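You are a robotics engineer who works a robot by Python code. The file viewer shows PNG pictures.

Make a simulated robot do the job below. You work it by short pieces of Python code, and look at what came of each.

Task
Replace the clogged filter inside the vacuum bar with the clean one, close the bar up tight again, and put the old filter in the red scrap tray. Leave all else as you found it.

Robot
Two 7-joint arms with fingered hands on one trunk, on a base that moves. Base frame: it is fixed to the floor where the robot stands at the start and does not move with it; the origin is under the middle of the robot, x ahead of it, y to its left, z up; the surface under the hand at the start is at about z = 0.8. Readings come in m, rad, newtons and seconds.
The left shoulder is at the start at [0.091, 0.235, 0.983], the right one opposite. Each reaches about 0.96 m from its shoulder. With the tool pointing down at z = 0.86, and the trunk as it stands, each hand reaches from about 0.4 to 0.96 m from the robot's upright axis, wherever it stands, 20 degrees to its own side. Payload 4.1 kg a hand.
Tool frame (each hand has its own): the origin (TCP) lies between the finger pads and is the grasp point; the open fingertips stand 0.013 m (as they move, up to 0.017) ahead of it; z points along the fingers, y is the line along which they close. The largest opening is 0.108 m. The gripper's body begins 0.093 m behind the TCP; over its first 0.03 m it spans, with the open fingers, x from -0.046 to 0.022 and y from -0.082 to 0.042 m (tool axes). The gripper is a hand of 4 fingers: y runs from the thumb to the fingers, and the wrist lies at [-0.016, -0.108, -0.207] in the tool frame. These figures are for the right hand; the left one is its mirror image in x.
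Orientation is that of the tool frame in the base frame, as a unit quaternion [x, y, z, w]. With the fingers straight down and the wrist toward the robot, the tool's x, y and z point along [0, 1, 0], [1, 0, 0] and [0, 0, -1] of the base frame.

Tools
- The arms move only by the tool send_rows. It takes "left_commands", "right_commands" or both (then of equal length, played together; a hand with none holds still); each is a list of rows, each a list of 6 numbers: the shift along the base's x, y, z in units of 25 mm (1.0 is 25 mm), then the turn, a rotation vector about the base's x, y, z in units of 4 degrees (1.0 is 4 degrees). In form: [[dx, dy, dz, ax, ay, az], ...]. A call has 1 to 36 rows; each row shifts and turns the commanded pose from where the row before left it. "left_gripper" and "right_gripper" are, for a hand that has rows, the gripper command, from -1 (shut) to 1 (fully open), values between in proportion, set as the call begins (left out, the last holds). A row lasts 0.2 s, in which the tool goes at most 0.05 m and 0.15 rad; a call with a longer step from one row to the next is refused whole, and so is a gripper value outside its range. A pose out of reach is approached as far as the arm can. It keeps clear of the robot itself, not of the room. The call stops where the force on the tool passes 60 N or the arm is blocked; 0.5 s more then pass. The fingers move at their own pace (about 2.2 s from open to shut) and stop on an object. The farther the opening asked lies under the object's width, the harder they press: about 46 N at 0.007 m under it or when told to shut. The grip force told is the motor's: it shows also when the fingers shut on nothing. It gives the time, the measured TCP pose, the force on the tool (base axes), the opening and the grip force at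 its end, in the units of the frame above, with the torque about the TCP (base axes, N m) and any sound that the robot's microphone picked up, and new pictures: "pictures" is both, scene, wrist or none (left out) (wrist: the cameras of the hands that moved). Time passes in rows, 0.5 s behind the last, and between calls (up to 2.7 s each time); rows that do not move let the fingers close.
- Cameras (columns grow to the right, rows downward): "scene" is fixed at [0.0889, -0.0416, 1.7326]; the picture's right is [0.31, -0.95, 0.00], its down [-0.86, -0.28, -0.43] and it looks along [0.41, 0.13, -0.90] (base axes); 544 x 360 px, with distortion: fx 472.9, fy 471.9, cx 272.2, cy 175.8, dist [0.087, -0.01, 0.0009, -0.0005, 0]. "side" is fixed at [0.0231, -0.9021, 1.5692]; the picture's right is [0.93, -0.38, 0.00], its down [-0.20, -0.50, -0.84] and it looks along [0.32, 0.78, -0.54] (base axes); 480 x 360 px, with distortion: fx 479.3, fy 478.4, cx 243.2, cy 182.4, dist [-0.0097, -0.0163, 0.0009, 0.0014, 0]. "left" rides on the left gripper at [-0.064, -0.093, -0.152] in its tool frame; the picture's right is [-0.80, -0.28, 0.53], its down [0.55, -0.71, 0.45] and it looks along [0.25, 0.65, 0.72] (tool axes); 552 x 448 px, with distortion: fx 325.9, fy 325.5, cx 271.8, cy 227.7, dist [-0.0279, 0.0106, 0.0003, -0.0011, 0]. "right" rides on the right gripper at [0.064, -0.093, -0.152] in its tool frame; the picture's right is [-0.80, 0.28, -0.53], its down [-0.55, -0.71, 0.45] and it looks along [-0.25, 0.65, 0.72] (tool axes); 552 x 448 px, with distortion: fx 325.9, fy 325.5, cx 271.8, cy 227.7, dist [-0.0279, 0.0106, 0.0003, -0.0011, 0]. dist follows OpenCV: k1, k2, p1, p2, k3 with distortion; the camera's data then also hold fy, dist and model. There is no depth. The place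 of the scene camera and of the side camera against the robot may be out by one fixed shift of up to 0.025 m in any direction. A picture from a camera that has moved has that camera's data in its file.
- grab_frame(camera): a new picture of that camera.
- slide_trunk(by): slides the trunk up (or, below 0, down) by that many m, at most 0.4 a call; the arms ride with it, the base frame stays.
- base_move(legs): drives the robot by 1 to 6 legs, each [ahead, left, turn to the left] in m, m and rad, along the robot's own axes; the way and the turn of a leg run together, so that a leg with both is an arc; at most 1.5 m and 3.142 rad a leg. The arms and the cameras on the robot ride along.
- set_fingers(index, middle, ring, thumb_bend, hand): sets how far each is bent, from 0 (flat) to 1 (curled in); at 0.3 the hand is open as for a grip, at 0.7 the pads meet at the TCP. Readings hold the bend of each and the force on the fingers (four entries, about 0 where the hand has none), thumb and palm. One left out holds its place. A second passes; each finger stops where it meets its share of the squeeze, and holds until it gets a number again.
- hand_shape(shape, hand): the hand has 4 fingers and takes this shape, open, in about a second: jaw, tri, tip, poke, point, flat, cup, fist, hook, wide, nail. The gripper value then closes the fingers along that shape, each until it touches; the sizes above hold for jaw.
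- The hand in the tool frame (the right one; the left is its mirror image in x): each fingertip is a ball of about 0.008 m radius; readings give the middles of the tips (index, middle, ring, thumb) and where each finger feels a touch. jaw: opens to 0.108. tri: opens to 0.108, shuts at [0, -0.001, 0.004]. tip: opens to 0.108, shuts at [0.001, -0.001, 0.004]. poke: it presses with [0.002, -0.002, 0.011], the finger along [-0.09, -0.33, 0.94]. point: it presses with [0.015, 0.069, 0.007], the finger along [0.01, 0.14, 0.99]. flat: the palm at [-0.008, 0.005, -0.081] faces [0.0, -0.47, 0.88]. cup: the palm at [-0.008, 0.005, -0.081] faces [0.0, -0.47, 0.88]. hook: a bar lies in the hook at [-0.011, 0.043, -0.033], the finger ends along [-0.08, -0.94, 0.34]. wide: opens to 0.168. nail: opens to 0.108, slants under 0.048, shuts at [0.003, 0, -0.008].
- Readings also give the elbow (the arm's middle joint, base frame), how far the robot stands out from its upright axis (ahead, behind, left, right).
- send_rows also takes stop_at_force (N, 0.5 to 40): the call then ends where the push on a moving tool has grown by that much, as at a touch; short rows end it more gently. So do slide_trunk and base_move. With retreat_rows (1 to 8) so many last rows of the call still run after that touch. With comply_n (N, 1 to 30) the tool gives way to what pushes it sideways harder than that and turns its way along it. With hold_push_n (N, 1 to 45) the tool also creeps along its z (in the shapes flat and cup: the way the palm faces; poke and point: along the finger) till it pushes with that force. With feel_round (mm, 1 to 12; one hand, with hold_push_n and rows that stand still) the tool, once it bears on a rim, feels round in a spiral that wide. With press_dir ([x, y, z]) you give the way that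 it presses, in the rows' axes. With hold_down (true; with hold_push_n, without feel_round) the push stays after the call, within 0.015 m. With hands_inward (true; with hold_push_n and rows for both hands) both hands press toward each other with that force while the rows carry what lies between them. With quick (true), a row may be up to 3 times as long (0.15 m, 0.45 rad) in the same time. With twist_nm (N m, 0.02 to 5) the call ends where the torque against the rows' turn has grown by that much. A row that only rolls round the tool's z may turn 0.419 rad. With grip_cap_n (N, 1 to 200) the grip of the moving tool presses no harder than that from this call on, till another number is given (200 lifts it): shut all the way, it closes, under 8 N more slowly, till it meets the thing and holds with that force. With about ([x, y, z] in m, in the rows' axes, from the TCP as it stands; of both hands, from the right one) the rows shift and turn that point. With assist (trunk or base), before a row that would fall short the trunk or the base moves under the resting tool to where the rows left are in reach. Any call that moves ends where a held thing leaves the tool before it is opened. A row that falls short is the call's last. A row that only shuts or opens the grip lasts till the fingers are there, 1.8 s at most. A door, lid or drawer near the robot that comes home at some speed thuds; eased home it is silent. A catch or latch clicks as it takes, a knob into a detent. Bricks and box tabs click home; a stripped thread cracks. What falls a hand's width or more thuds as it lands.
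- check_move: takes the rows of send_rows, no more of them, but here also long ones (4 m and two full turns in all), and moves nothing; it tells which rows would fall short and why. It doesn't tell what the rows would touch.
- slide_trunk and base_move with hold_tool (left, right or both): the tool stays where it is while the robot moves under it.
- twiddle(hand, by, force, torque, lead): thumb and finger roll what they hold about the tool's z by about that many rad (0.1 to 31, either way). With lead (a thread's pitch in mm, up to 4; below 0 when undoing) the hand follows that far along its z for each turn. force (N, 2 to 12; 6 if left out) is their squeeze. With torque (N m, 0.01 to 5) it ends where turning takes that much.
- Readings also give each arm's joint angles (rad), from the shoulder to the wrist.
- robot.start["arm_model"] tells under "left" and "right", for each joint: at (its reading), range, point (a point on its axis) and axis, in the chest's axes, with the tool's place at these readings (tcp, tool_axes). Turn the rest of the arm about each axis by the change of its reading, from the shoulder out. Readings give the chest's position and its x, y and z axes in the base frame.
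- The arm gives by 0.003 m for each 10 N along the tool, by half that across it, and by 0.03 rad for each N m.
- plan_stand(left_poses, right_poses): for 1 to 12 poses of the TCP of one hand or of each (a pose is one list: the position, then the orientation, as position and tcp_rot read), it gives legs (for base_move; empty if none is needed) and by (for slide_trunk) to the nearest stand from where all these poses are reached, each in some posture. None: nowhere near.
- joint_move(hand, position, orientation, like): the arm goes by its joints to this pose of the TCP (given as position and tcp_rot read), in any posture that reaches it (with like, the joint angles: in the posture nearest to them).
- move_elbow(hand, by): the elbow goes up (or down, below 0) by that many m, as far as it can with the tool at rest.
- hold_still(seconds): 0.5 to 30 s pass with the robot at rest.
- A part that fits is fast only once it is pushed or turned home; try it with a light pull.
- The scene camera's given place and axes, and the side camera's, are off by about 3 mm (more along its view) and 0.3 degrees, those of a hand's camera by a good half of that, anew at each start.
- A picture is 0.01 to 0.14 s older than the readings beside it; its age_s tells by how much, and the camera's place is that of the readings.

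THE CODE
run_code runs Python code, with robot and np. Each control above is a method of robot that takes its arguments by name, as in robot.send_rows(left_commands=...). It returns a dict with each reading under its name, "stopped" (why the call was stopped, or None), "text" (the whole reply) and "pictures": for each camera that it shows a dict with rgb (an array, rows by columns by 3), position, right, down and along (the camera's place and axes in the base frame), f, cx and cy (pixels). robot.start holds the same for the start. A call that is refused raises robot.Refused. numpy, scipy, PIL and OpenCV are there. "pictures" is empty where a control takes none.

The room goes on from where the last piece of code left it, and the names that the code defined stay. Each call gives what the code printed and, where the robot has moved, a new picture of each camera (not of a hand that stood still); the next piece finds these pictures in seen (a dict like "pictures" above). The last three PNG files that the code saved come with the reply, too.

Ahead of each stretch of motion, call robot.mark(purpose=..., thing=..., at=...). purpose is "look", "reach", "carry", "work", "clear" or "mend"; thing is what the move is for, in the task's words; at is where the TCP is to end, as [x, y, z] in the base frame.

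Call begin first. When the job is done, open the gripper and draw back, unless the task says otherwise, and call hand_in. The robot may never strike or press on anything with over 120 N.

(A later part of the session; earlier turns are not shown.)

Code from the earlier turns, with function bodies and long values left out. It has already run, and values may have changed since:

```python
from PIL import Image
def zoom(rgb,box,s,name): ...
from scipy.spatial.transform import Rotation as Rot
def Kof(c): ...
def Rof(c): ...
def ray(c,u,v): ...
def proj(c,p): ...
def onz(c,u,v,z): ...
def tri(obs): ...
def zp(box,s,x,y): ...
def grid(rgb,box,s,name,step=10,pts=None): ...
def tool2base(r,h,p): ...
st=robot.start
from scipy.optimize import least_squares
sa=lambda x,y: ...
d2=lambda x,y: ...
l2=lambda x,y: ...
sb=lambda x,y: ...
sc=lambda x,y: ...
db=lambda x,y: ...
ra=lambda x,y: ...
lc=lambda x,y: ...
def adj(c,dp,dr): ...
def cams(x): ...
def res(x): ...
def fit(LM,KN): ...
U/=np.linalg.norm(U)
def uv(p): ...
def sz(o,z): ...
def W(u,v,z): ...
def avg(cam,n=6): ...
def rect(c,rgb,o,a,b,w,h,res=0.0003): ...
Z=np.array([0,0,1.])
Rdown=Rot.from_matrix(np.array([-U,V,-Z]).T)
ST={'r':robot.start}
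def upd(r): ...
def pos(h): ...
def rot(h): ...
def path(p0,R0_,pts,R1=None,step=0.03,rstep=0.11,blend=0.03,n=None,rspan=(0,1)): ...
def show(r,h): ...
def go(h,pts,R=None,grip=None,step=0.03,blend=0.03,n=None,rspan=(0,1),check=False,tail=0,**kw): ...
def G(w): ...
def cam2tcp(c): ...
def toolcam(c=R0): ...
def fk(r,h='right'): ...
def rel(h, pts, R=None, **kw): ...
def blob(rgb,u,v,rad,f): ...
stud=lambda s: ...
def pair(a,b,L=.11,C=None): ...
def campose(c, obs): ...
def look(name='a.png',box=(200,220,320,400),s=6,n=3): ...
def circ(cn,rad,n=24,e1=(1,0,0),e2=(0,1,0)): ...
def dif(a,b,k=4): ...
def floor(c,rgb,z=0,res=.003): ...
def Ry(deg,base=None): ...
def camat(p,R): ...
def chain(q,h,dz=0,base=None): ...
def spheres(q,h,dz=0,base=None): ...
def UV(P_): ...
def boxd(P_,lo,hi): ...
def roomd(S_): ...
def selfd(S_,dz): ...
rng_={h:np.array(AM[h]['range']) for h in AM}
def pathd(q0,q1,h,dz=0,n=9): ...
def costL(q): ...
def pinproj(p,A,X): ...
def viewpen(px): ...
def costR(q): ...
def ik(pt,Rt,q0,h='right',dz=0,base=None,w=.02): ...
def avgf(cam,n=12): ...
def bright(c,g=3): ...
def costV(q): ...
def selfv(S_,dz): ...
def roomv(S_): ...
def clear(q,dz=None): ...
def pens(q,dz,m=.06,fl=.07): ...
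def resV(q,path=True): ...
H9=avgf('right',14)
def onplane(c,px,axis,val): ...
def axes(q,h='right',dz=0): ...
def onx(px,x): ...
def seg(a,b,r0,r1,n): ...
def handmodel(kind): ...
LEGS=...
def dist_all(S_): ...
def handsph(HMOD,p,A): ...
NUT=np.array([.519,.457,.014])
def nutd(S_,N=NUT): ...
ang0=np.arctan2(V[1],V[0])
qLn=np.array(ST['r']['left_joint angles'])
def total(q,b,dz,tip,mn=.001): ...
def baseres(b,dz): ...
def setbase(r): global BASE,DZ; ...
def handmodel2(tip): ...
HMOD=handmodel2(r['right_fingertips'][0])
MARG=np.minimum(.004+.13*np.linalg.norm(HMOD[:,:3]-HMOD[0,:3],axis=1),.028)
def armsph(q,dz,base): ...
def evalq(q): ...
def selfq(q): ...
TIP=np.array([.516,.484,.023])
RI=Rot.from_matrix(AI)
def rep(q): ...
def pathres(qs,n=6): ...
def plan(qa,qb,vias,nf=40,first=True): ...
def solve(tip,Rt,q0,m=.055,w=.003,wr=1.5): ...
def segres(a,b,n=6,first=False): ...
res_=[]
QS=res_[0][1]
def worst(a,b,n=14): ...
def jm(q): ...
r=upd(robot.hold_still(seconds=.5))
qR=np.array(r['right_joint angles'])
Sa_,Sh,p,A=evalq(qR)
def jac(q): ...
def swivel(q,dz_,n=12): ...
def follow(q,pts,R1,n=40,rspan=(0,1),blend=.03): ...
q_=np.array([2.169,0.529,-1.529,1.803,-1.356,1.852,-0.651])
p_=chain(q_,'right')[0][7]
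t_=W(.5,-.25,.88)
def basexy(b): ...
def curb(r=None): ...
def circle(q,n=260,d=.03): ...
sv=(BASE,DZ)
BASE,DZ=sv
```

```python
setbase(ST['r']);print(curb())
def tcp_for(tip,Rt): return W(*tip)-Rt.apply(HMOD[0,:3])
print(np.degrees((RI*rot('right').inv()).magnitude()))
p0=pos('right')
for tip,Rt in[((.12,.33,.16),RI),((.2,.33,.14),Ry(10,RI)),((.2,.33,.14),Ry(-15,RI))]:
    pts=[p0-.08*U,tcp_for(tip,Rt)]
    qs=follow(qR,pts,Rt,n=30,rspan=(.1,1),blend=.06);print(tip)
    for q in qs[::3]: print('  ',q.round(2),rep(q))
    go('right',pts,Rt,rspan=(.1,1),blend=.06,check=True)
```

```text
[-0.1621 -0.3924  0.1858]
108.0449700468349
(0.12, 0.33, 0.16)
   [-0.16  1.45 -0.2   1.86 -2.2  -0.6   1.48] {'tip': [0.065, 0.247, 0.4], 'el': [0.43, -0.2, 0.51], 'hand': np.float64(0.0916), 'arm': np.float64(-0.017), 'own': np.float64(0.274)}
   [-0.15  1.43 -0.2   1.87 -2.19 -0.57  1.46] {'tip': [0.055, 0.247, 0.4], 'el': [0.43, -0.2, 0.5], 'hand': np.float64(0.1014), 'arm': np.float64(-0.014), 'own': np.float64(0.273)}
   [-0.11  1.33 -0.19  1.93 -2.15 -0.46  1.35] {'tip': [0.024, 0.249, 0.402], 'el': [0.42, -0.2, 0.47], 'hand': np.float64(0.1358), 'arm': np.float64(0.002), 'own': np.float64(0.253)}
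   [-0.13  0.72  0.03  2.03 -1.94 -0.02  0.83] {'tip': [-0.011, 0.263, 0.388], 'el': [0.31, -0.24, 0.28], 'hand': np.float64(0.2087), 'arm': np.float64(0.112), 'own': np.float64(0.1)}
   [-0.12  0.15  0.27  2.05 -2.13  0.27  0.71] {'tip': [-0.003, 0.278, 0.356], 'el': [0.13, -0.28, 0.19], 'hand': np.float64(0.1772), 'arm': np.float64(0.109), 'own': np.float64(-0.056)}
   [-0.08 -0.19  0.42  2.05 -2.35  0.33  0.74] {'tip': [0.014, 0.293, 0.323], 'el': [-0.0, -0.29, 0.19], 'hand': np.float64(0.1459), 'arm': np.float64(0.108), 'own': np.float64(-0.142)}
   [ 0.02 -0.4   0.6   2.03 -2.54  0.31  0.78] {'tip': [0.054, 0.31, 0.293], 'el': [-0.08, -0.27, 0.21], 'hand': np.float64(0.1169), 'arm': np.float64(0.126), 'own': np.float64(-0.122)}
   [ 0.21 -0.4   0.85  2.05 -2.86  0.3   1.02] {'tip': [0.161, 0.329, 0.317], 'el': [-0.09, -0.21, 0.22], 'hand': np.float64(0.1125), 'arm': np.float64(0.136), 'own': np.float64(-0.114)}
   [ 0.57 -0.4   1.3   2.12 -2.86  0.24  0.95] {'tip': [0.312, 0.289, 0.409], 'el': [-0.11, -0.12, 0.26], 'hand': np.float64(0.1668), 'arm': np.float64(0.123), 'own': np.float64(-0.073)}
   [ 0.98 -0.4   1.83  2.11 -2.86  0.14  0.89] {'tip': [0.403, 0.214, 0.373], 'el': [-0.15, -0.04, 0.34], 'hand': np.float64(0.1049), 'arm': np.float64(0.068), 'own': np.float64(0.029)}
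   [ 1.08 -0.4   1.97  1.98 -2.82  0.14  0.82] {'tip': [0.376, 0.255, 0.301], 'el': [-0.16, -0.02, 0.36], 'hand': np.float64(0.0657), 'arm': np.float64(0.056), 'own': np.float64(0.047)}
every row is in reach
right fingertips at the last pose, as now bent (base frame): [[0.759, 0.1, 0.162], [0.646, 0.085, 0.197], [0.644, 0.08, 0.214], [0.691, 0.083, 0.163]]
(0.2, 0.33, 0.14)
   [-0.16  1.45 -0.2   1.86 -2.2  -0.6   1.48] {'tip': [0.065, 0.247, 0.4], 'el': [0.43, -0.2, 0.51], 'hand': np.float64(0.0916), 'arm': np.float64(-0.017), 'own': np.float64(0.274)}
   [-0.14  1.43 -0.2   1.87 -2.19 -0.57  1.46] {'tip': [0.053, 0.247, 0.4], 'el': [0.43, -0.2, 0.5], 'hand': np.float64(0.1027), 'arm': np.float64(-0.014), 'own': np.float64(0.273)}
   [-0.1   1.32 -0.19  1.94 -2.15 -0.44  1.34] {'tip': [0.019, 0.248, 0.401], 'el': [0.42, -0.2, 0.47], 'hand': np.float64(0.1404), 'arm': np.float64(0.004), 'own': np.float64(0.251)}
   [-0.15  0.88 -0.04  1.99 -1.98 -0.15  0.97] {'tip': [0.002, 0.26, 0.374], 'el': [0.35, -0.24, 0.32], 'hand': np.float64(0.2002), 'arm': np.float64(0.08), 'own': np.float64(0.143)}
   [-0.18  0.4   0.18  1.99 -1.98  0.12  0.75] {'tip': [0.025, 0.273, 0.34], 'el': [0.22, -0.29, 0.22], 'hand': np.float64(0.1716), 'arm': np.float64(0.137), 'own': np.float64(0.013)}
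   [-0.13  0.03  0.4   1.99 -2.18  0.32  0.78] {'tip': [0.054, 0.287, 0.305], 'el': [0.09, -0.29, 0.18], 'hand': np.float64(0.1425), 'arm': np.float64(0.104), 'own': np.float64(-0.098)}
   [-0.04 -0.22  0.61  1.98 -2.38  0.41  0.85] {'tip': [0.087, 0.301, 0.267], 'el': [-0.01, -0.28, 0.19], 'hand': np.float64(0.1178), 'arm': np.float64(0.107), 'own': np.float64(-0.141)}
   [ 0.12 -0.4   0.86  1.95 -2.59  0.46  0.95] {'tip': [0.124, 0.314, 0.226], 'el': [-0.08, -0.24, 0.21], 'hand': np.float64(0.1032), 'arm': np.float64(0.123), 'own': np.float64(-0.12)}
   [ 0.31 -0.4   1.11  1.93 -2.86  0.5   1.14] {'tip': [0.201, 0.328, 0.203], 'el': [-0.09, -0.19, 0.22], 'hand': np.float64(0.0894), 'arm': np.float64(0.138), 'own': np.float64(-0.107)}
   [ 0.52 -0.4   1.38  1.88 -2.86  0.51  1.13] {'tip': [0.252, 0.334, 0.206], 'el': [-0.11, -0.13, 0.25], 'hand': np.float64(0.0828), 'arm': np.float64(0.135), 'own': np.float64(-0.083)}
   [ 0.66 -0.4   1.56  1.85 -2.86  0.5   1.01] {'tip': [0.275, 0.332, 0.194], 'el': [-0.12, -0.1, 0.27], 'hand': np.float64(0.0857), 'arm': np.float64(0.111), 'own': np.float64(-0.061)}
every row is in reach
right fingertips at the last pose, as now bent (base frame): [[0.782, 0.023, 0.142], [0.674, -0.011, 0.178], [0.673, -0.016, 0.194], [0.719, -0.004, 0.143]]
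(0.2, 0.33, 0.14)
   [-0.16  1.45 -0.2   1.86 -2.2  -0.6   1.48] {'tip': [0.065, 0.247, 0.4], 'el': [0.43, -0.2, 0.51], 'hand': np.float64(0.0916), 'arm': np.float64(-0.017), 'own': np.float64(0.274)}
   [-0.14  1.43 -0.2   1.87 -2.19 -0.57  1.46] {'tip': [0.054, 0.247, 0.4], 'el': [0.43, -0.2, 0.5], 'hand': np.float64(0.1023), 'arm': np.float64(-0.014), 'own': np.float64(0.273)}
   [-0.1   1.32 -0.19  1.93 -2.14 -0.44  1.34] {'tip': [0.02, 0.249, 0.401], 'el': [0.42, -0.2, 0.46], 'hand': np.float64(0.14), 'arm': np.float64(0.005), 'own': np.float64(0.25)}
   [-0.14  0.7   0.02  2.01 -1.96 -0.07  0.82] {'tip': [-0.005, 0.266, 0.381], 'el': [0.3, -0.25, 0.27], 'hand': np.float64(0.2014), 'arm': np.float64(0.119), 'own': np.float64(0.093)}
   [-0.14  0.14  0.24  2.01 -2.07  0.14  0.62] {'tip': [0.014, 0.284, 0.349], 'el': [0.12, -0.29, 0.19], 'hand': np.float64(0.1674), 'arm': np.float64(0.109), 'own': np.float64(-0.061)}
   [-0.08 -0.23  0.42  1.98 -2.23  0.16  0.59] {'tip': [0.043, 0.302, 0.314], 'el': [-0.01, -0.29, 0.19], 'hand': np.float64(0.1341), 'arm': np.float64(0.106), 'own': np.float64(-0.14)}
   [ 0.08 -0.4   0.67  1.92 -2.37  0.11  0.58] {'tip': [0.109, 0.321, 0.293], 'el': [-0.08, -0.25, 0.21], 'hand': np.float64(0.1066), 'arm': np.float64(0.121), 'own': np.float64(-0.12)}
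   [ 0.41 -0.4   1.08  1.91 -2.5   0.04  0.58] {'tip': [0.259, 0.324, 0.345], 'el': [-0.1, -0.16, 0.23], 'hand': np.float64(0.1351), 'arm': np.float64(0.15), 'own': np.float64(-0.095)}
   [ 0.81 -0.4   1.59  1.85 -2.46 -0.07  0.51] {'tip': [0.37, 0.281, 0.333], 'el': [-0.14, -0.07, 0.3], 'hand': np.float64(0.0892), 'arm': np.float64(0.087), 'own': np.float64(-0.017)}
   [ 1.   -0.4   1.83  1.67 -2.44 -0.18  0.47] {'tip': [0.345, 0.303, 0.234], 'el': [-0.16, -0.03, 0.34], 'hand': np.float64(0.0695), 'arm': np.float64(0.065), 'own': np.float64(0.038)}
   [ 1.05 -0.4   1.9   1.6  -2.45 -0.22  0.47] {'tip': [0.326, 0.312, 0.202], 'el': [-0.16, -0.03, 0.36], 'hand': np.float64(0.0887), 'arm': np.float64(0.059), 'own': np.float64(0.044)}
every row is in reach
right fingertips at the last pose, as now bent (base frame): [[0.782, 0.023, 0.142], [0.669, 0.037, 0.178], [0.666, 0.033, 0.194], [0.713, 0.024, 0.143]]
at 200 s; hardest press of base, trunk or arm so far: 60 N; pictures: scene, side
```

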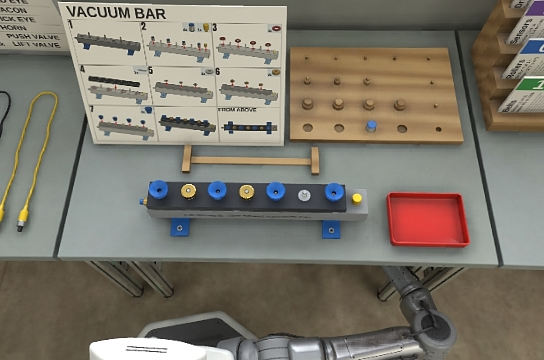

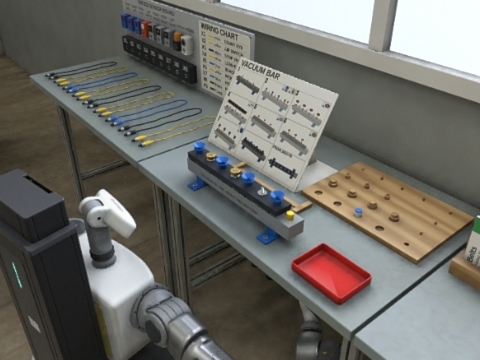

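```python
def rows_from_q(qs,pstart=None,Rstart=None):
    PP=[chain(q,'right',DZ,BASE) for q in qs];rows=[]
    for (p0,A0),(p1,A1) in zip(PP[:-1],PP[1:]):
        rows.append(np.r_[(p1[7]-p0[7])/.025,Rot.from_matrix(A1@A0.T).as_rotvec()/np.radians(4)].tolist())
    return rows
def ease(n):
    t=(np.arange(n)+.5)/n;w=np.minimum(1,np.minimum(t,1-t)/.23);return np.r_[0,np.cumsum(w)]/w.sum()
def follow_rows(q,rows,bias=0):
    J,p,A=jac(q);P_=p[7].copy();Rc=Rot.from_matrix(A);out=[q.copy()]
    for row in rows:
        P_=P_+np.array(row[:3])*.025;Rc=Rot.from_rotvec(np.array(row[3:])*np.radians(4))*Rc
        if bias:
            J,p,A=jac(q);nv=np.linalg.svd(J)[2][-1]
            if chain(q+.01*nv,'right',DZ,BASE)[0][3][2]<p[3][2]: nv=-nv
            q=q+bias*nv
        for it in range(3):
            J,p,A=jac(q);e=np.r_[P_-p[7],(Rc*Rot.from_matrix(A).inv()).as_rotvec()]
            q=np.clip(q+J.T@np.linalg.solve(J@J.T+1e-5*np.eye(6),e),rng_['right'][:,0],rng_['right'][:,1])
        out.append(q.copy())
    return out
FST=np.array([-.14,-.33,.186]);BASE=basexy(FST);DZ=-.46
qI=solve(TIP,RI,np.array([0.2,0.7,0.2,0.7,-1.1,-0.6,0.63]));print(qI,rep(qI))
for x in circle(qI,160): print('  ',x.round(2),rep(x))
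PST=np.array([-.24,-.43,.186]);BASE=basexy(PST);DZ=-.40
print('at pre stand',rep(qR),rep(qI))
rows=rows_from_q([qR+(qI-qR)*s for s in ease(30)]);print(np.abs(rows).max(0))
for bias in(0,.015):
    print('bias',bias)
    for q in follow_rows(qR,rows,bias)[::3]: print('  ',q.round(2),rep(q))
setbase(ST['r'])
```

```text
[ 0.4433  0.3717  0.7647  0.7451 -0.9816 -0.3471 -0.0907] {'tip': [0.516, 0.484, 0.023], 'el': [0.19, 0.0, 0.2], 'hand': np.float64(0.0048), 'arm': np.float64(0.055), 'own': np.float64(0.051)}
   [ 0.85  1.12 -2.11  0.95  0.08 -0.74  1.64] {'tip': [0.516, 0.484, 0.023], 'el': [0.34, 0.06, 0.4], 'hand': np.float64(0.0048), 'arm': np.float64(-0.023), 'own': np.float64(0.21)}
   [ 0.58  1.12 -1.51  0.92 -0.06 -0.75  1.32] {'tip': [0.516, 0.484, 0.023], 'el': [0.36, 0.01, 0.36], 'hand': np.float64(0.0048), 'arm': np.float64(-0.022), 'own': np.float64(0.174)}
   [ 0.37  1.   -0.91  0.87 -0.24 -0.72  0.99] {'tip': [0.516, 0.484, 0.023], 'el': [0.35, -0.02, 0.31], 'hand': np.float64(0.0048), 'arm': np.float64(-0.02), 'own': np.float64(0.133)}
   [ 0.27  0.8  -0.35  0.82 -0.47 -0.64  0.63] {'tip': [0.516, 0.484, 0.023], 'el': [0.31, -0.04, 0.25], 'hand': np.float64(0.0048), 'arm': np.float64(0.023), 'own': np.float64(0.087)}
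   [ 0.3   0.56  0.2   0.77 -0.73 -0.52  0.28] {'tip': [0.516, 0.484, 0.023], 'el': [0.25, -0.03, 0.21], 'hand': np.float64(0.0048), 'arm': np.float64(0.048), 'own': np.float64(0.057)}
   [ 0.45  0.37  0.79  0.74 -0.99 -0.34 -0.11] {'tip': [0.516, 0.484, 0.023], 'el': [0.19, 0.01, 0.2], 'hand': np.float64(0.0048), 'arm': np.float64(0.055), 'own': np.float64(0.051)}
   [ 0.44  0.38  0.74  0.75 -0.97 -0.35 -0.08] {'tip': [0.516, 0.484, 0.023], 'el': [0.19, 0.0, 0.2], 'hand': np.float64(0.0047), 'arm': np.float64(0.054), 'own': np.float64(0.05)}
   [ 0.65  0.28  1.31  0.74 -1.11 -0.18 -0.53] {'tip': [0.516, 0.484, 0.023], 'el': [0.14, 0.05, 0.23], 'hand': np.float64(0.0048), 'arm': np.float64(0.071), 'own': np.float64(0.068)}
   [ 0.8   0.28  1.6   0.77 -0.84 -0.13 -1.13] {'tip': [0.516, 0.484, 0.023], 'el': [0.13, 0.09, 0.26], 'hand': np.float64(0.0047), 'arm': np.float64(0.063), 'own': np.float64(0.092)}
   [ 0.89  0.3   1.76  0.84 -0.42 -0.17 -1.72] {'tip': [0.516, 0.484, 0.023], 'el': [0.12, 0.11, 0.29], 'hand': np.float64(0.0047), 'arm': np.float64(0.033), 'own': np.float64(0.111)}
   [ 0.98  0.35  1.97  0.92 -0.06 -0.24 -2.32] {'tip': [0.516, 0.484, 0.023], 'el': [0.13, 0.13, 0.32], 'hand': np.float64(0.0048), 'arm': np.float64(0.002), 'own': np.float64(0.135)}
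   [ 1.09  0.45  2.29  0.98  0.21 -0.35 -2.91] {'tip': [0.516, 0.484, 0.023], 'el': [0.15, 0.15, 0.36], 'hand': np.float64(0.0047), 'arm': np.float64(-0.023), 'own': np.float64(0.155)}
at pre stand {'tip': [-0.012, 0.21, 0.399], 'el': [0.36, -0.24, 0.51], 'hand': np.float64(0.1647), 'arm': np.float64(0.066), 'own': np.float64(0.274)} {'tip': [0.416, 0.384, 0.083], 'el': [0.09, -0.1, 0.26], 'hand': np.float64(0.0336), 'arm': np.float64(0.115), 'own': np.float64(0.076)}
[0.8006 1.2595 1.817  1.0543 0.875  1.2842]
bias 0
   [-0.16  1.45 -0.2   1.86 -2.2  -0.6   1.48] {'tip': [-0.012, 0.21, 0.399], 'el': [0.36, -0.24, 0.51], 'hand': np.float64(0.1647), 'arm': np.float64(0.066), 'own': np.float64(0.274)}
   [-0.15  1.41 -0.16  1.82 -2.17 -0.59  1.45] {'tip': [0.002, 0.231, 0.416], 'el': [0.35, -0.24, 0.5], 'hand': np.float64(0.1631), 'arm': np.float64(0.062), 'own': np.float64(0.273)}
   [-0.1   1.31 -0.06  1.73 -2.09 -0.55  1.33] {'tip': [0.053, 0.287, 0.465], 'el': [0.34, -0.24, 0.46], 'hand': np.float64(0.1583), 'arm': np.float64(0.054), 'own': np.float64(0.256)}
   [-0.02  1.15  0.09  1.59 -1.98 -0.49  1.14] {'tip': [0.15, 0.346, 0.526], 'el': [0.32, -0.22, 0.41], 'hand': np.float64(0.1494), 'arm': np.float64(0.046), 'own': np.float64(0.218)}
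   [ 0.07  0.99  0.24  1.45 -1.85 -0.43  0.94] {'tip': [0.263, 0.377, 0.552], 'el': [0.29, -0.2, 0.36], 'hand': np.float64(0.1205), 'arm': np.float64(0.048), 'own': np.float64(0.18)}
   [ 0.17  0.84  0.38  1.3  -1.71 -0.38  0.71] {'tip': [0.373, 0.388, 0.531], 'el': [0.25, -0.17, 0.33], 'hand': np.float64(0.0544), 'arm': np.float64(0.056), 'own': np.float64(0.143)}
   [ 0.25  0.71  0.51  1.16 -1.53 -0.36  0.47] {'tip': [0.458, 0.387, 0.458], 'el': [0.21, -0.15, 0.3], 'hand': np.float64(0.0297), 'arm': np.float64(0.074), 'own': np.float64(0.112)}
   [ 0.32  0.6   0.59  1.01 -1.31 -0.38  0.26] {'tip': [0.498, 0.384, 0.344], 'el': [0.18, -0.13, 0.29], 'hand': np.float64(0.0224), 'arm': np.float64(0.054), 'own': np.float64(0.098)}
   [ 0.36  0.51  0.6   0.87 -1.09 -0.4   0.12] {'tip': [0.482, 0.383, 0.207], 'el': [0.14, -0.12, 0.27], 'hand': np.float64(-0.0337), 'arm': np.float64(0.082), 'own': np.float64(0.087)}
   [ 0.38  0.45  0.59  0.78 -0.95 -0.4   0.05] {'tip': [0.437, 0.384, 0.114], 'el': [0.12, -0.11, 0.26], 'hand': np.float64(0.0101), 'arm': np.float64(0.123), 'own': np.float64(0.078)}
   [ 0.39  0.42  0.59  0.75 -0.91 -0.4   0.03] {'tip': [0.416, 0.384, 0.083], 'el': [0.11, -0.11, 0.26], 'hand': np.float64(0.0336), 'arm': np.float64(0.112), 'own': np.float64(0.075)}
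bias 0.015
   [-0.16  1.45 -0.2   1.86 -2.2  -0.6   1.48] {'tip': [-0.012, 0.21, 0.399], 'el': [0.36, -0.24, 0.51], 'hand': np.float64(0.1647), 'arm': np.float64(0.066), 'own': np.float64(0.274)}
   [-0.14  1.43 -0.19  1.82 -2.14 -0.61  1.43] {'tip': [0.002, 0.231, 0.416], 'el': [0.35, -0.24, 0.5], 'hand': np.float64(0.1631), 'arm': np.float64(0.061), 'own': np.float64(0.273)}
   [-0.09  1.34 -0.11  1.73 -2.03 -0.59  1.29] {'tip': [0.053, 0.287, 0.465], 'el': [0.35, -0.23, 0.47], 'hand': np.float64(0.1583), 'arm': np.float64(0.051), 'own': np.float64(0.264)}
   [-0.02  1.21  0.01  1.59 -1.87 -0.57  1.09] {'tip': [0.15, 0.346, 0.526], 'el': [0.33, -0.22, 0.43], 'hand': np.float64(0.1494), 'arm': np.float64(0.041), 'own': np.float64(0.234)}
   [ 0.06  1.09  0.11  1.44 -1.69 -0.56  0.89] {'tip': [0.263, 0.377, 0.552], 'el': [0.31, -0.2, 0.39], 'hand': np.float64(0.1205), 'arm': np.float64(0.037), 'own': np.float64(0.205)}
   [ 0.12  0.99  0.17  1.3  -1.48 -0.57  0.7 ] {'tip': [0.373, 0.388, 0.531], 'el': [0.29, -0.19, 0.37], 'hand': np.float64(0.0544), 'arm': np.float64(0.041), 'own': np.float64(0.181)}
   [ 0.16  0.91  0.2   1.16 -1.26 -0.6   0.56] {'tip': [0.458, 0.387, 0.458], 'el': [0.26, -0.17, 0.34], 'hand': np.float64(0.0297), 'arm': np.float64(0.046), 'own': np.float64(0.159)}
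   [ 0.2   0.83  0.18  1.03 -1.04 -0.61  0.47] {'tip': [0.498, 0.384, 0.344], 'el': [0.24, -0.16, 0.32], 'hand': np.float64(0.0224), 'arm': np.float64(0.047), 'own': np.float64(0.136)}
   [ 0.24  0.73  0.13  0.9  -0.84 -0.59  0.41] {'tip': [0.482, 0.383, 0.207], 'el': [0.21, -0.15, 0.3], 'hand': np.float64(-0.0337), 'arm': np.float64(0.071), 'own': np.float64(0.109)}
   [ 0.27  0.65  0.07  0.81 -0.7  -0.57  0.39] {'tip': [0.437, 0.384, 0.114], 'el': [0.18, -0.14, 0.28], 'hand': np.float64(0.0101), 'arm': np.float64(0.112), 'own': np.float64(0.094)}
   [ 0.28  0.64  0.03  0.78 -0.64 -0.56  0.39] {'tip': [0.416, 0.384, 0.083], 'el': [0.17, -0.14, 0.28], 'hand': np.float64(0.0336), 'arm': np.float64(0.108), 'own': np.float64(0.091)}
at 200 s; hardest press of base, trunk or arm so far: 60 N; pictures: none, as the robot has not moved
```

```python
BASE=basexy(PST);DZ=-.40
qE=qI.copy()
qM=solve(np.array([.17,.40,.16]),Ry(22,RI),np.array([.5,.3,.4,1.2,-1.2,-.6,.3]),w=.02,wr=.3);print(qM,rep(qM))
qM0=solve(np.array([.03,.34,.33]),Rot.from_matrix(chain((qR+qM)/2,'right',DZ,BASE)[1]),(qR+qM)/2,w=.05,wr=.2);print(qM0,rep(qM0))
from scipy.interpolate import CubicSpline
def qpath(Q,n):
    Q=np.array(Q);PP=np.array([chain(q,'right',DZ,BASE)[0][7] for q in Q])
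    L=np.r_[0,np.cumsum(np.linalg.norm(np.diff(PP,axis=0),axis=1)+.05*np.linalg.norm(np.diff(Q,axis=0),axis=1))]
    cs=CubicSpline(L/L[-1],Q,bc_type='natural');return [cs(s) for s in ease(n)]
rows=rows_from_q(qpath([qR,qM0,qM],24));print(np.abs(rows).max(0))
for bias in(0,.02):
    print('bias',bias)
    for q in follow_rows(qR,rows,bias)[::3]: print('  ',q.round(2),rep(q))
setbase(ST['r'])
```

```text
[ 0.1627  0.548  -0.098   1.4604 -0.3874 -0.809  -0.0484] {'tip': [0.17, 0.4, 0.16], 'el': [0.15, -0.18, 0.25], 'hand': np.float64(0.0392), 'arm': np.float64(0.155), 'own': np.float64(0.05)}
[ 0.0688  0.7282 -0.3558  1.6175 -1.4846 -0.8412  0.6365] {'tip': [0.03, 0.34, 0.33], 'el': [0.21, -0.21, 0.28], 'hand': np.float64(0.113), 'arm': np.float64(0.171), 'own': np.float64(0.094)}
[0.3684 0.545  0.8151 1.2175 1.1593 1.239 ]
bias 0
   [-0.16  1.45 -0.2   1.86 -2.2  -0.6   1.48] {'tip': [-0.012, 0.21, 0.399], 'el': [0.36, -0.24, 0.51], 'hand': np.float64(0.1647), 'arm': np.float64(0.066), 'own': np.float64(0.274)}
   [-0.15  1.34 -0.18  1.83 -2.17 -0.6   1.42] {'tip': [-0.008, 0.224, 0.402], 'el': [0.35, -0.25, 0.47], 'hand': np.float64(0.1768), 'arm': np.float64(0.073), 'own': np.float64(0.258)}
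   [-0.1   1.01 -0.13  1.76 -2.08 -0.59  1.21] {'tip': [0.005, 0.265, 0.398], 'el': [0.3, -0.25, 0.36], 'hand': np.float64(0.2137), 'arm': np.float64(0.116), 'own': np.float64(0.175)}
   [-0.03  0.62 -0.06  1.67 -1.94 -0.53  0.91] {'tip': [0.02, 0.314, 0.363], 'el': [0.2, -0.25, 0.25], 'hand': np.float64(0.1546), 'arm': np.float64(0.166), 'own': np.float64(0.07)}
   [ 0.04  0.3   0.08  1.59 -1.73 -0.43  0.53] {'tip': [0.039, 0.354, 0.308], 'el': [0.09, -0.24, 0.2], 'hand': np.float64(0.0871), 'arm': np.float64(0.11), 'own': np.float64(-0.017)}
   [ 0.15  0.08  0.25  1.52 -1.3  -0.39 -0.04] {'tip': [0.075, 0.382, 0.249], 'el': [0.0, -0.22, 0.19], 'hand': np.float64(0.0355), 'arm': np.float64(0.1), 'own': np.float64(-0.046)}
   [ 0.2   0.16  0.22  1.49 -0.81 -0.59 -0.35] {'tip': [0.122, 0.396, 0.198], 'el': [0.02, -0.19, 0.2], 'hand': np.float64(0.0214), 'arm': np.float64(0.113), 'own': np.float64(-0.022)}
   [ 0.22  0.25  0.22  1.47 -0.5  -0.71 -0.44] {'tip': [0.159, 0.4, 0.168], 'el': [0.06, -0.18, 0.21], 'hand': np.float64(0.0331), 'arm': np.float64(0.127), 'own': np.float64(-0.001)}
   [ 0.22  0.28  0.22  1.46 -0.4  -0.74 -0.46] {'tip': [0.17, 0.4, 0.16], 'el': [0.07, -0.18, 0.22], 'hand': np.float64(0.0392), 'arm': np.float64(0.132), 'own': np.float64(0.006)}
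bias 0.02
   [-0.16  1.45 -0.2   1.86 -2.2  -0.6   1.48] {'tip': [-0.012, 0.21, 0.399], 'el': [0.36, -0.24, 0.51], 'hand': np.float64(0.1647), 'arm': np.float64(0.066), 'own': np.float64(0.274)}
   [-0.14  1.36 -0.21  1.83 -2.14 -0.63  1.4 ] {'tip': [-0.008, 0.224, 0.402], 'el': [0.35, -0.24, 0.48], 'hand': np.float64(0.1768), 'arm': np.float64(0.071), 'own': np.float64(0.26)}
   [-0.08  1.06 -0.2   1.76 -2.   -0.64  1.16] {'tip': [0.005, 0.265, 0.398], 'el': [0.31, -0.25, 0.37], 'hand': np.float64(0.2137), 'arm': np.float64(0.11), 'own': np.float64(0.187)}
   [-0.01  0.72 -0.17  1.67 -1.81 -0.64  0.85] {'tip': [0.02, 0.314, 0.363], 'el': [0.22, -0.24, 0.27], 'hand': np.float64(0.1546), 'arm': np.float64(0.184), 'own': np.float64(0.095)}
   [ 0.05  0.48 -0.13  1.59 -1.53 -0.65  0.5 ] {'tip': [0.039, 0.354, 0.308], 'el': [0.14, -0.23, 0.23], 'hand': np.float64(0.0871), 'arm': np.float64(0.132), 'own': np.float64(0.029)}
   [ 0.11  0.4  -0.1   1.53 -1.16 -0.69  0.19] {'tip': [0.075, 0.382, 0.249], 'el': [0.11, -0.21, 0.22], 'hand': np.float64(0.0355), 'arm': np.float64(0.12), 'own': np.float64(0.006)}
   [ 0.15  0.44 -0.09  1.49 -0.78 -0.78  0.01] {'tip': [0.122, 0.396, 0.198], 'el': [0.12, -0.2, 0.23], 'hand': np.float64(0.0214), 'arm': np.float64(0.132), 'own': np.float64(0.019)}
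   [ 0.16  0.52 -0.1   1.47 -0.48 -0.81 -0.03] {'tip': [0.159, 0.4, 0.168], 'el': [0.15, -0.19, 0.24], 'hand': np.float64(0.0331), 'arm': np.float64(0.149), 'own': np.float64(0.043)}
   [ 0.16  0.57 -0.13  1.46 -0.38 -0.82 -0.01] {'tip': [0.17, 0.4, 0.16], 'el': [0.16, -0.18, 0.25], 'hand': np.float64(0.0392), 'arm': np.float64(0.158), 'own': np.float64(0.056)}
at 200 s; hardest press of base, trunk or arm so far: 60 N; pictures: none, as the robot has not moved
```

```python
robot.mark(purpose='mend',thing='fallen brass nut (free the forearm, then stretch the arm toward it)',at=list(tcp_for((.42,.38,.08),RI)))
r=upd(robot.base_move(legs=[[-0.023,0.084,0]]));show(r,'right');setbase(r);print(curb())
qR=np.array(r['right_joint angles']);print(rep(qR))
qM=solve(np.array([.20,.365,.12]),Ry(20,RI),np.array([.16,.55,-.1,1.4,-.5,-.8,0]),w=.02,wr=.3);print(qM,rep(qM))
qM0=solve(np.array([.04,.31,.31]),Rot.from_matrix(chain((qR+qM)/2,'right',DZ,BASE)[1]),(qR+qM)/2,w=.05,wr=.2)
rows=rows_from_q(qpath([qR,qM0,qM],26))
for q in follow_rows(qR,rows,.02)[::3]: print('  ',q.round(2),rep(q))
print(robot.check_move(right_commands=rows)['text'])
```

```text
t 201.3 stopped None | uv [0.0791 0.2172 0.4455] rot err [ -72.2  -108.2    62.09] F [-0.2, -0.3, -0.2] T [-0.02, 0.02, 0.0] open 0.0536 ff 0.0 [0.0, 0.1, 0.1, 0.0, 0.0, 0.1]
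   > hardest press of base, trunk or arm so far: 60 N
   > stops so far: 1
[-0.2463 -0.4245  0.1877]
{'tip': [-0.016, 0.209, 0.4], 'el': [0.35, -0.24, 0.51], 'hand': np.float64(0.1688), 'arm': np.float64(0.069), 'own': np.float64(0.274)}
[ 0.0708  0.5516 -0.0793  1.4289 -0.4514 -0.7332  0.0449] {'tip': [0.2, 0.365, 0.12], 'el': [0.16, -0.22, 0.24], 'hand': np.float64(0.092), 'arm': np.float64(0.143), 'own': np.float64(0.05)}
   [-0.16  1.45 -0.2   1.86 -2.2  -0.6   1.48] {'tip': [-0.016, 0.209, 0.4], 'el': [0.35, -0.24, 0.51], 'hand': np.float64(0.1688), 'arm': np.float64(0.069), 'own': np.float64(0.274)}
   [-0.15  1.38 -0.21  1.84 -2.14 -0.63  1.4 ] {'tip': [-0.013, 0.218, 0.4], 'el': [0.35, -0.24, 0.48], 'hand': np.float64(0.179), 'arm': np.float64(0.074), 'own': np.float64(0.264)}
   [-0.13  1.13 -0.21  1.79 -2.01 -0.65  1.2 ] {'tip': [-0.001, 0.246, 0.393], 'el': [0.32, -0.25, 0.39], 'hand': np.float64(0.2186), 'arm': np.float64(0.106), 'own': np.float64(0.207)}
   [-0.1   0.82 -0.19  1.73 -1.82 -0.65  0.91] {'tip': [0.021, 0.283, 0.357], 'el': [0.25, -0.26, 0.3], 'hand': np.float64(0.1737), 'arm': np.float64(0.171), 'own': np.float64(0.123)}
   [-0.06  0.59 -0.17  1.66 -1.57 -0.66  0.61] {'tip': [0.044, 0.315, 0.3], 'el': [0.18, -0.26, 0.24], 'hand': np.float64(0.1157), 'arm': np.float64(0.147), 'own': np.float64(0.059)}
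   [-0.01  0.49 -0.15  1.59 -1.27 -0.7   0.36] {'tip': [0.078, 0.339, 0.238], 'el': [0.15, -0.25, 0.23], 'hand': np.float64(0.0777), 'arm': np.float64(0.126), 'own': np.float64(0.03)}
   [ 0.03  0.5  -0.16  1.53 -0.94 -0.75  0.2 ] {'tip': [0.121, 0.355, 0.183], 'el': [0.15, -0.24, 0.23], 'hand': np.float64(0.0642), 'arm': np.float64(0.128), 'own': np.float64(0.032)}
   [ 0.06  0.57 -0.16  1.47 -0.64 -0.77  0.15] {'tip': [0.168, 0.363, 0.142], 'el': [0.17, -0.22, 0.24], 'hand': np.float64(0.0773), 'arm': np.float64(0.142), 'own': np.float64(0.052)}
   [ 0.07  0.63 -0.18  1.44 -0.48 -0.77  0.17] {'tip': [0.195, 0.365, 0.123], 'el': [0.18, -0.22, 0.26], 'hand': np.float64(0.0897), 'arm': np.float64(0.146), 'own': np.float64(0.069)}
every row is in reach
right fingertips at the last pose, as now bent (base frame): [[0.816, 0.035, 0.124], [0.715, -0.017, 0.159], [0.715, -0.022, 0.176], [0.758, -0.003, 0.125]]
at 201 s; hardest press of base, trunk or arm so far: 60 N; pictures: scene, right, left, side
```

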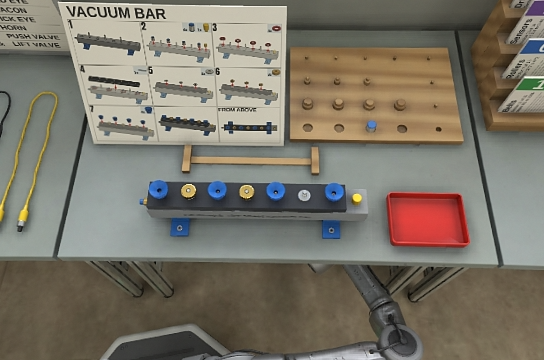

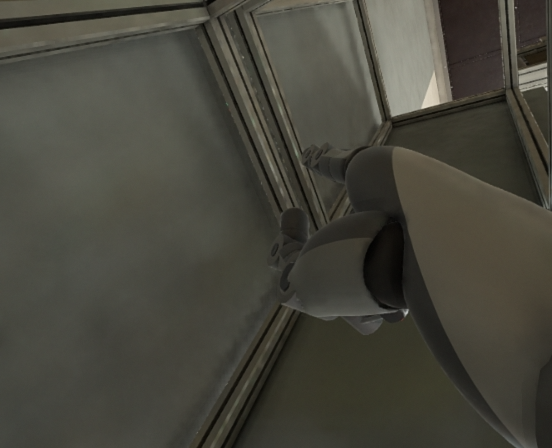

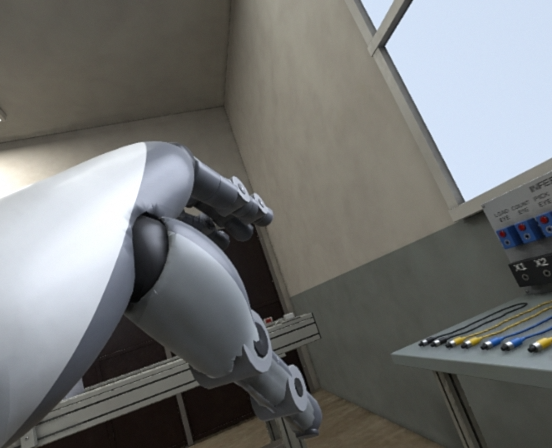

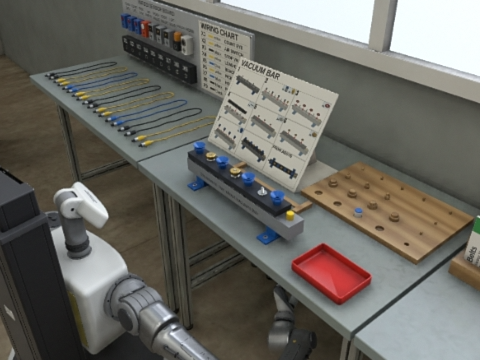

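```python
def qnow(): return np.array(ST['r']['right_joint angles'])
def run(rows,**kw):
    r=upd(robot.send_rows(right_commands=rows,**kw));show(r,'right');setbase(r);print(qnow(),rep(qnow()));return r
qs=follow_rows(qR,rows,.02)
print('worst over elbow circle',[min(rep(x)['arm'] for x in circle(qs[i],200)) for i in(8,14,20,26)])
r=run(rows[:15])
if r['stopped'] is None and rep(qnow())['arm']>.07:
    r=run(rows[15:])
HB=avgf('right',6);grid(bright(HB,1.8),(0,0,552,448),2,'a.png',20,proj(HB,[W(*NUT),W(.463,.425,.02),W(.529,.425,.02)]))
```

```text
worst over elbow circle [np.float64(0.053), np.float64(0.084), np.float64(0.026), np.float64(0.073)]
t 204.8 stopped None | uv [0.157  0.2657 0.2349] rot err [-68.23 -54.77  18.51] F [-0.2, -0.6, 0.2] T [0.01, 0.0, -0.03] open 0.0536 ff 0.0 [0.0, 0.0, 0.0, 0.0, 0.0, 0.1]
   > right joints allow a turn about the tool's z of: [0.0, 0.0]
   > hardest press of base, trunk or arm so far: 60 N
   > stops so far: 1
[-0.014  0.293  0.059  1.578 -1.395 -0.485  0.274] {'tip': [0.079, 0.339, 0.237], 'el': [0.08, -0.27, 0.2], 'hand': np.float64(0.0782), 'arm': np.float64(0.102), 'own': np.float64(-0.019)}
t 207.3 stopped None | uv [0.2602 0.2797 0.1148] rot err [-49.1  -27.26  16.97] F [-0.5, -0.2, 0.1] T [-0.02, 0.0, 0.0] open 0.0536 ff 0.1 [0.1, 0.0, 0.1, 0.0, 0.0, 0.0]
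   > right joints allow a turn about the tool's z of: [0.175, -4.189]
   > hardest press of base, trunk or arm so far: 60 N
   > stops so far: 1
[ 0.093  0.417  0.08   1.424 -0.454 -0.682 -0.159] {'tip': [0.2, 0.366, 0.12], 'el': [0.12, -0.22, 0.22], 'hand': np.float64(0.0912), 'arm': np.float64(0.127), 'own': np.float64(0.016)}
at 207 s; hardest press of base, trunk or arm so far: 60 N; pictures: scene, right, side, a.png
```

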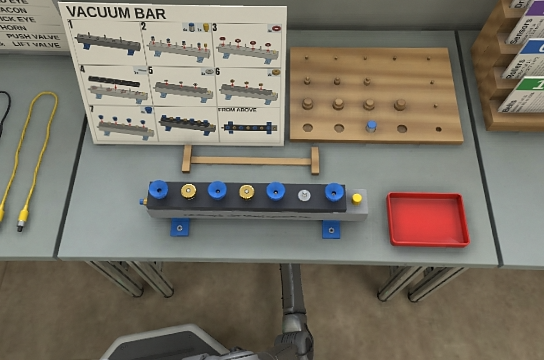

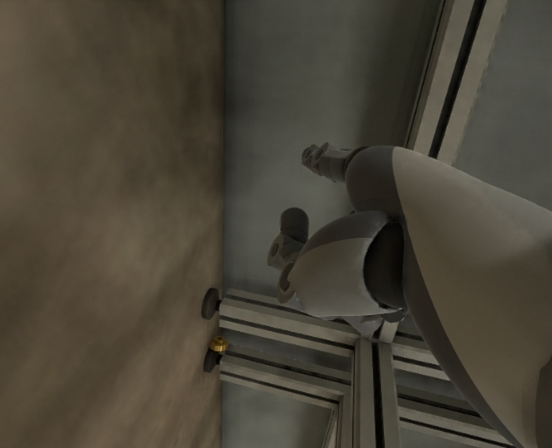

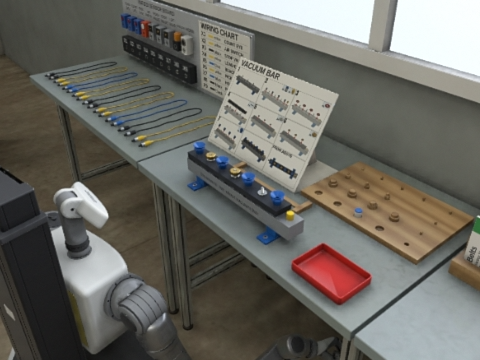

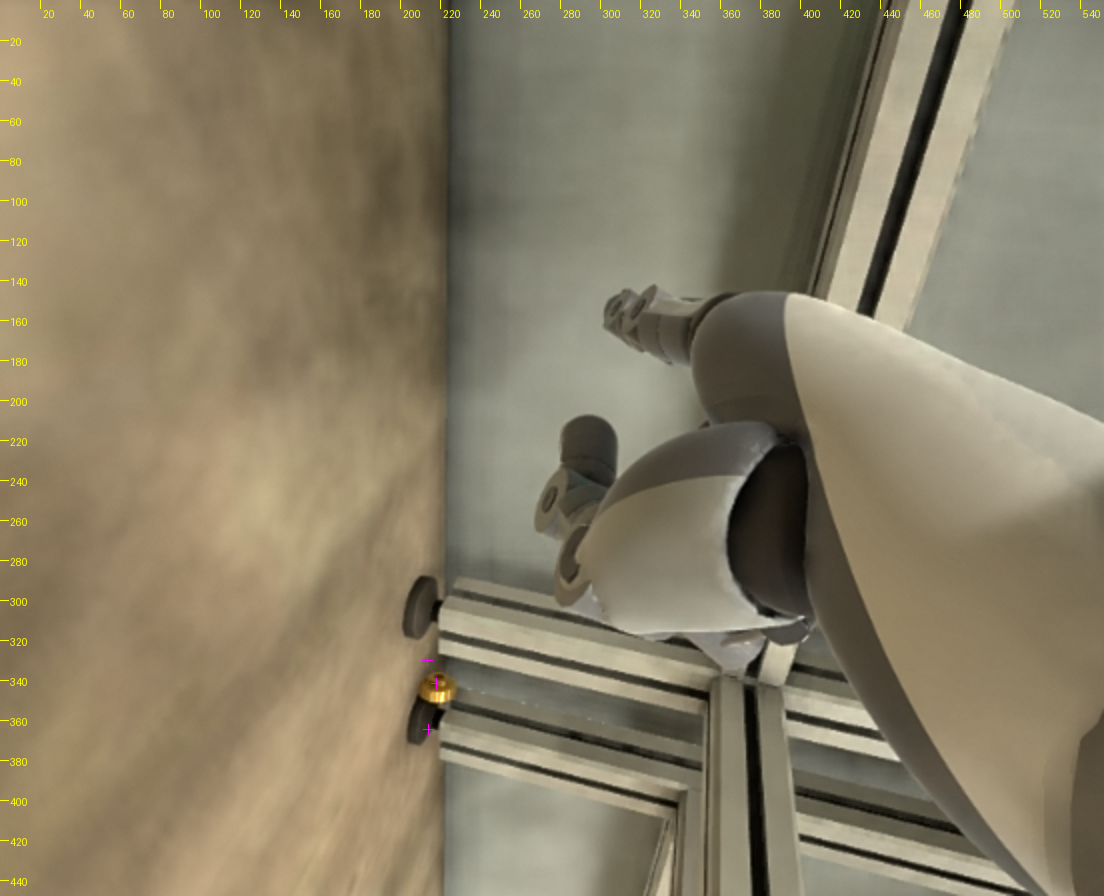

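```python
HB=avgf('right',12)
def upr(c,g=2.0,box=(185,275,285,395),s=10,name='a.png',pts=None):
    grid(bright(c,g),box,s,name,10,pts);Image.open(name).rotate(90,expand=True).save(name)
grid(bright(HB,2),(185,275,265,395),11,'a.png',10)
for nm,a,b in[('nut',(417.5,49),(218.3,344)),('foot1',(379.3,46.5),(210,303)),('leg1 FL',(373.6,39.5),(219.5,308.5)),('leg1 FR',(392.3,45),(219.5,326)),('leg2 FL',(425,51.3),(220,364))]:
    p,e=tri([(H9,)+a,(HB,)+b]);print(nm,uv(p),e)
```

```text
nut [0.5189 0.4524 0.0162] [0.0002, 0.0002]
foot1 [0.4414 0.4497 0.0055] [0.0001, 0.0001]
leg1 FL [0.42   0.422  0.0305] [0.0005, 0.0005]
leg1 FR [0.4613 0.4321 0.0247] [0.0011, 0.0011]
leg2 FL [0.5268 0.4263 0.0287] [0.0001, 0.0001]
at 207 s; hardest press of base, trunk or arm so far: 60 N; pictures: a.png
```

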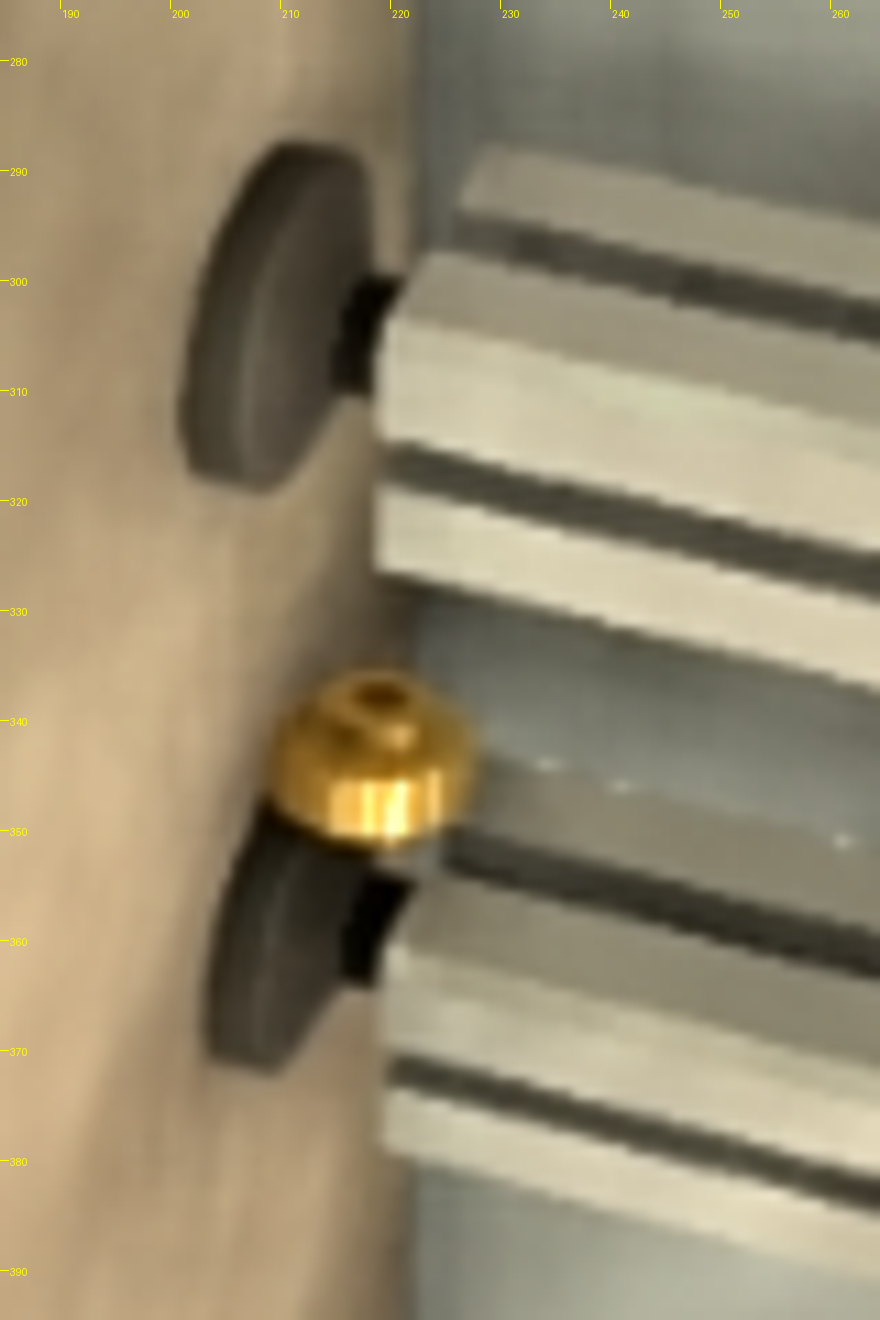

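```python
NUT=np.array([.5195,.4524,.014])
LEGS[0]=([.42,.426,0],[.462,.469,.8]);LEGS[1]=([.527,.426,0],[.569,.469,.8])
T1=np.array([.517,.452,.040]);T2=np.array([.497,.452,.020])
def f(x):
    A=(Rot.from_rotvec(x)*Rdown).as_matrix();o=[]
    for T in(T1,T2,T1+[-.012,0,-.005]):
        S_=handsph(HMOD,W(*T)-A@HMOD[0,:3],A);o.append(np.maximum(0,MARG*1.2-dist_all(S_))[2:])
    return np.concatenate(o)
s=least_squares(f,np.radians([-53,-18,-1]));RJ=Rot.from_rotvec(s.x)*Rdown;print(np.degrees(s.x))
for Rt in(RI,RJ):
  for T in(T1,T2):
    A=Rt.as_matrix();S_=handsph(HMOD,W(*T)-A@HMOD[0,:3],A);d=dist_all(S_);k=np.argsort(d)[:6];print(k,d[k].round(4),d[-5:].round(3))
qN=qnow()
for b in[(-.10,-.33,.188),(-.12,-.33,.188)]:
    BASE=basexy(b);q=solve(T1,RJ,np.array([.35,.45,.5,.7,-.9,-.42,.05]),w=.01);print(b,q.round(2),rep(q),rep(solve(T2,RJ,q,w=.03)))
    q2=solve(np.array([.35,.33,.02]),RJ,q,w=.03);print('  drag end',q2.round(2),rep(q2))
setbase(ST['r'])
```

```text
[-117.8557  -30.2547   52.0939]
[ 0  1  2 42  3 43] [0.002  0.0058 0.0095 0.0099 0.0133 0.0138] [0.023 0.01  0.014 0.036 0.079]
[ 5 27  4  6 26  0] [0.0071 0.0081 0.0088 0.0091 0.0108 0.012 ] [0.045 0.037 0.041 0.016 0.059]
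[ 0  1  2  3  4 25] [0.002  0.0038 0.0056 0.0073 0.0102 0.0144] [0.041 0.037 0.033 0.052 0.075]
[ 0  1 21  2  4  5] [0.012  0.0141 0.0157 0.0162 0.0173 0.018 ] [0.049 0.048 0.048 0.032 0.055]
(-0.1, -0.33, 0.188) [ 0.19  0.46  0.53  0.81 -2.76 -0.31  0.64] {'tip': [0.5, 0.454, 0.035], 'el': [0.28, -0.08, 0.24], 'hand': np.float64(0.0119), 'arm': np.float64(0.014), 'own': np.float64(0.042)} {'tip': [0.485, 0.457, 0.018], 'el': [0.28, -0.07, 0.24], 'hand': np.float64(0.0029), 'arm': np.float64(0.019), 'own': np.float64(0.045)}
  drag end [-0.18  0.56 -0.22  1.32 -1.51 -0.74 -0.16] {'tip': [0.351, 0.33, 0.026], 'el': [0.32, -0.22, 0.24], 'hand': np.float64(0.0181), 'arm': np.float64(0.022), 'own': np.float64(0.049)}
(-0.12, -0.33, 0.188) [ 0.19  0.51  0.5   0.75 -2.76 -0.34  0.69] {'tip': [0.499, 0.451, 0.035], 'el': [0.28, -0.08, 0.25], 'hand': np.float64(0.0147), 'arm': np.float64(0.016), 'own': np.float64(0.054)} {'tip': [0.484, 0.453, 0.017], 'el': [0.27, -0.07, 0.25], 'hand': np.float64(0.003), 'arm': np.float64(0.021), 'own': np.float64(0.056)}
  drag end [-0.19  0.55 -0.15  1.29 -1.58 -0.67 -0.1 ] {'tip': [0.351, 0.33, 0.026], 'el': [0.3, -0.22, 0.24], 'hand': np.float64(0.0177), 'arm': np.float64(0.023), 'own': np.float64(0.049)}
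at 207 s; hardest press of base, trunk or arm so far: 60 N; pictures: none, as the robot has not moved
```

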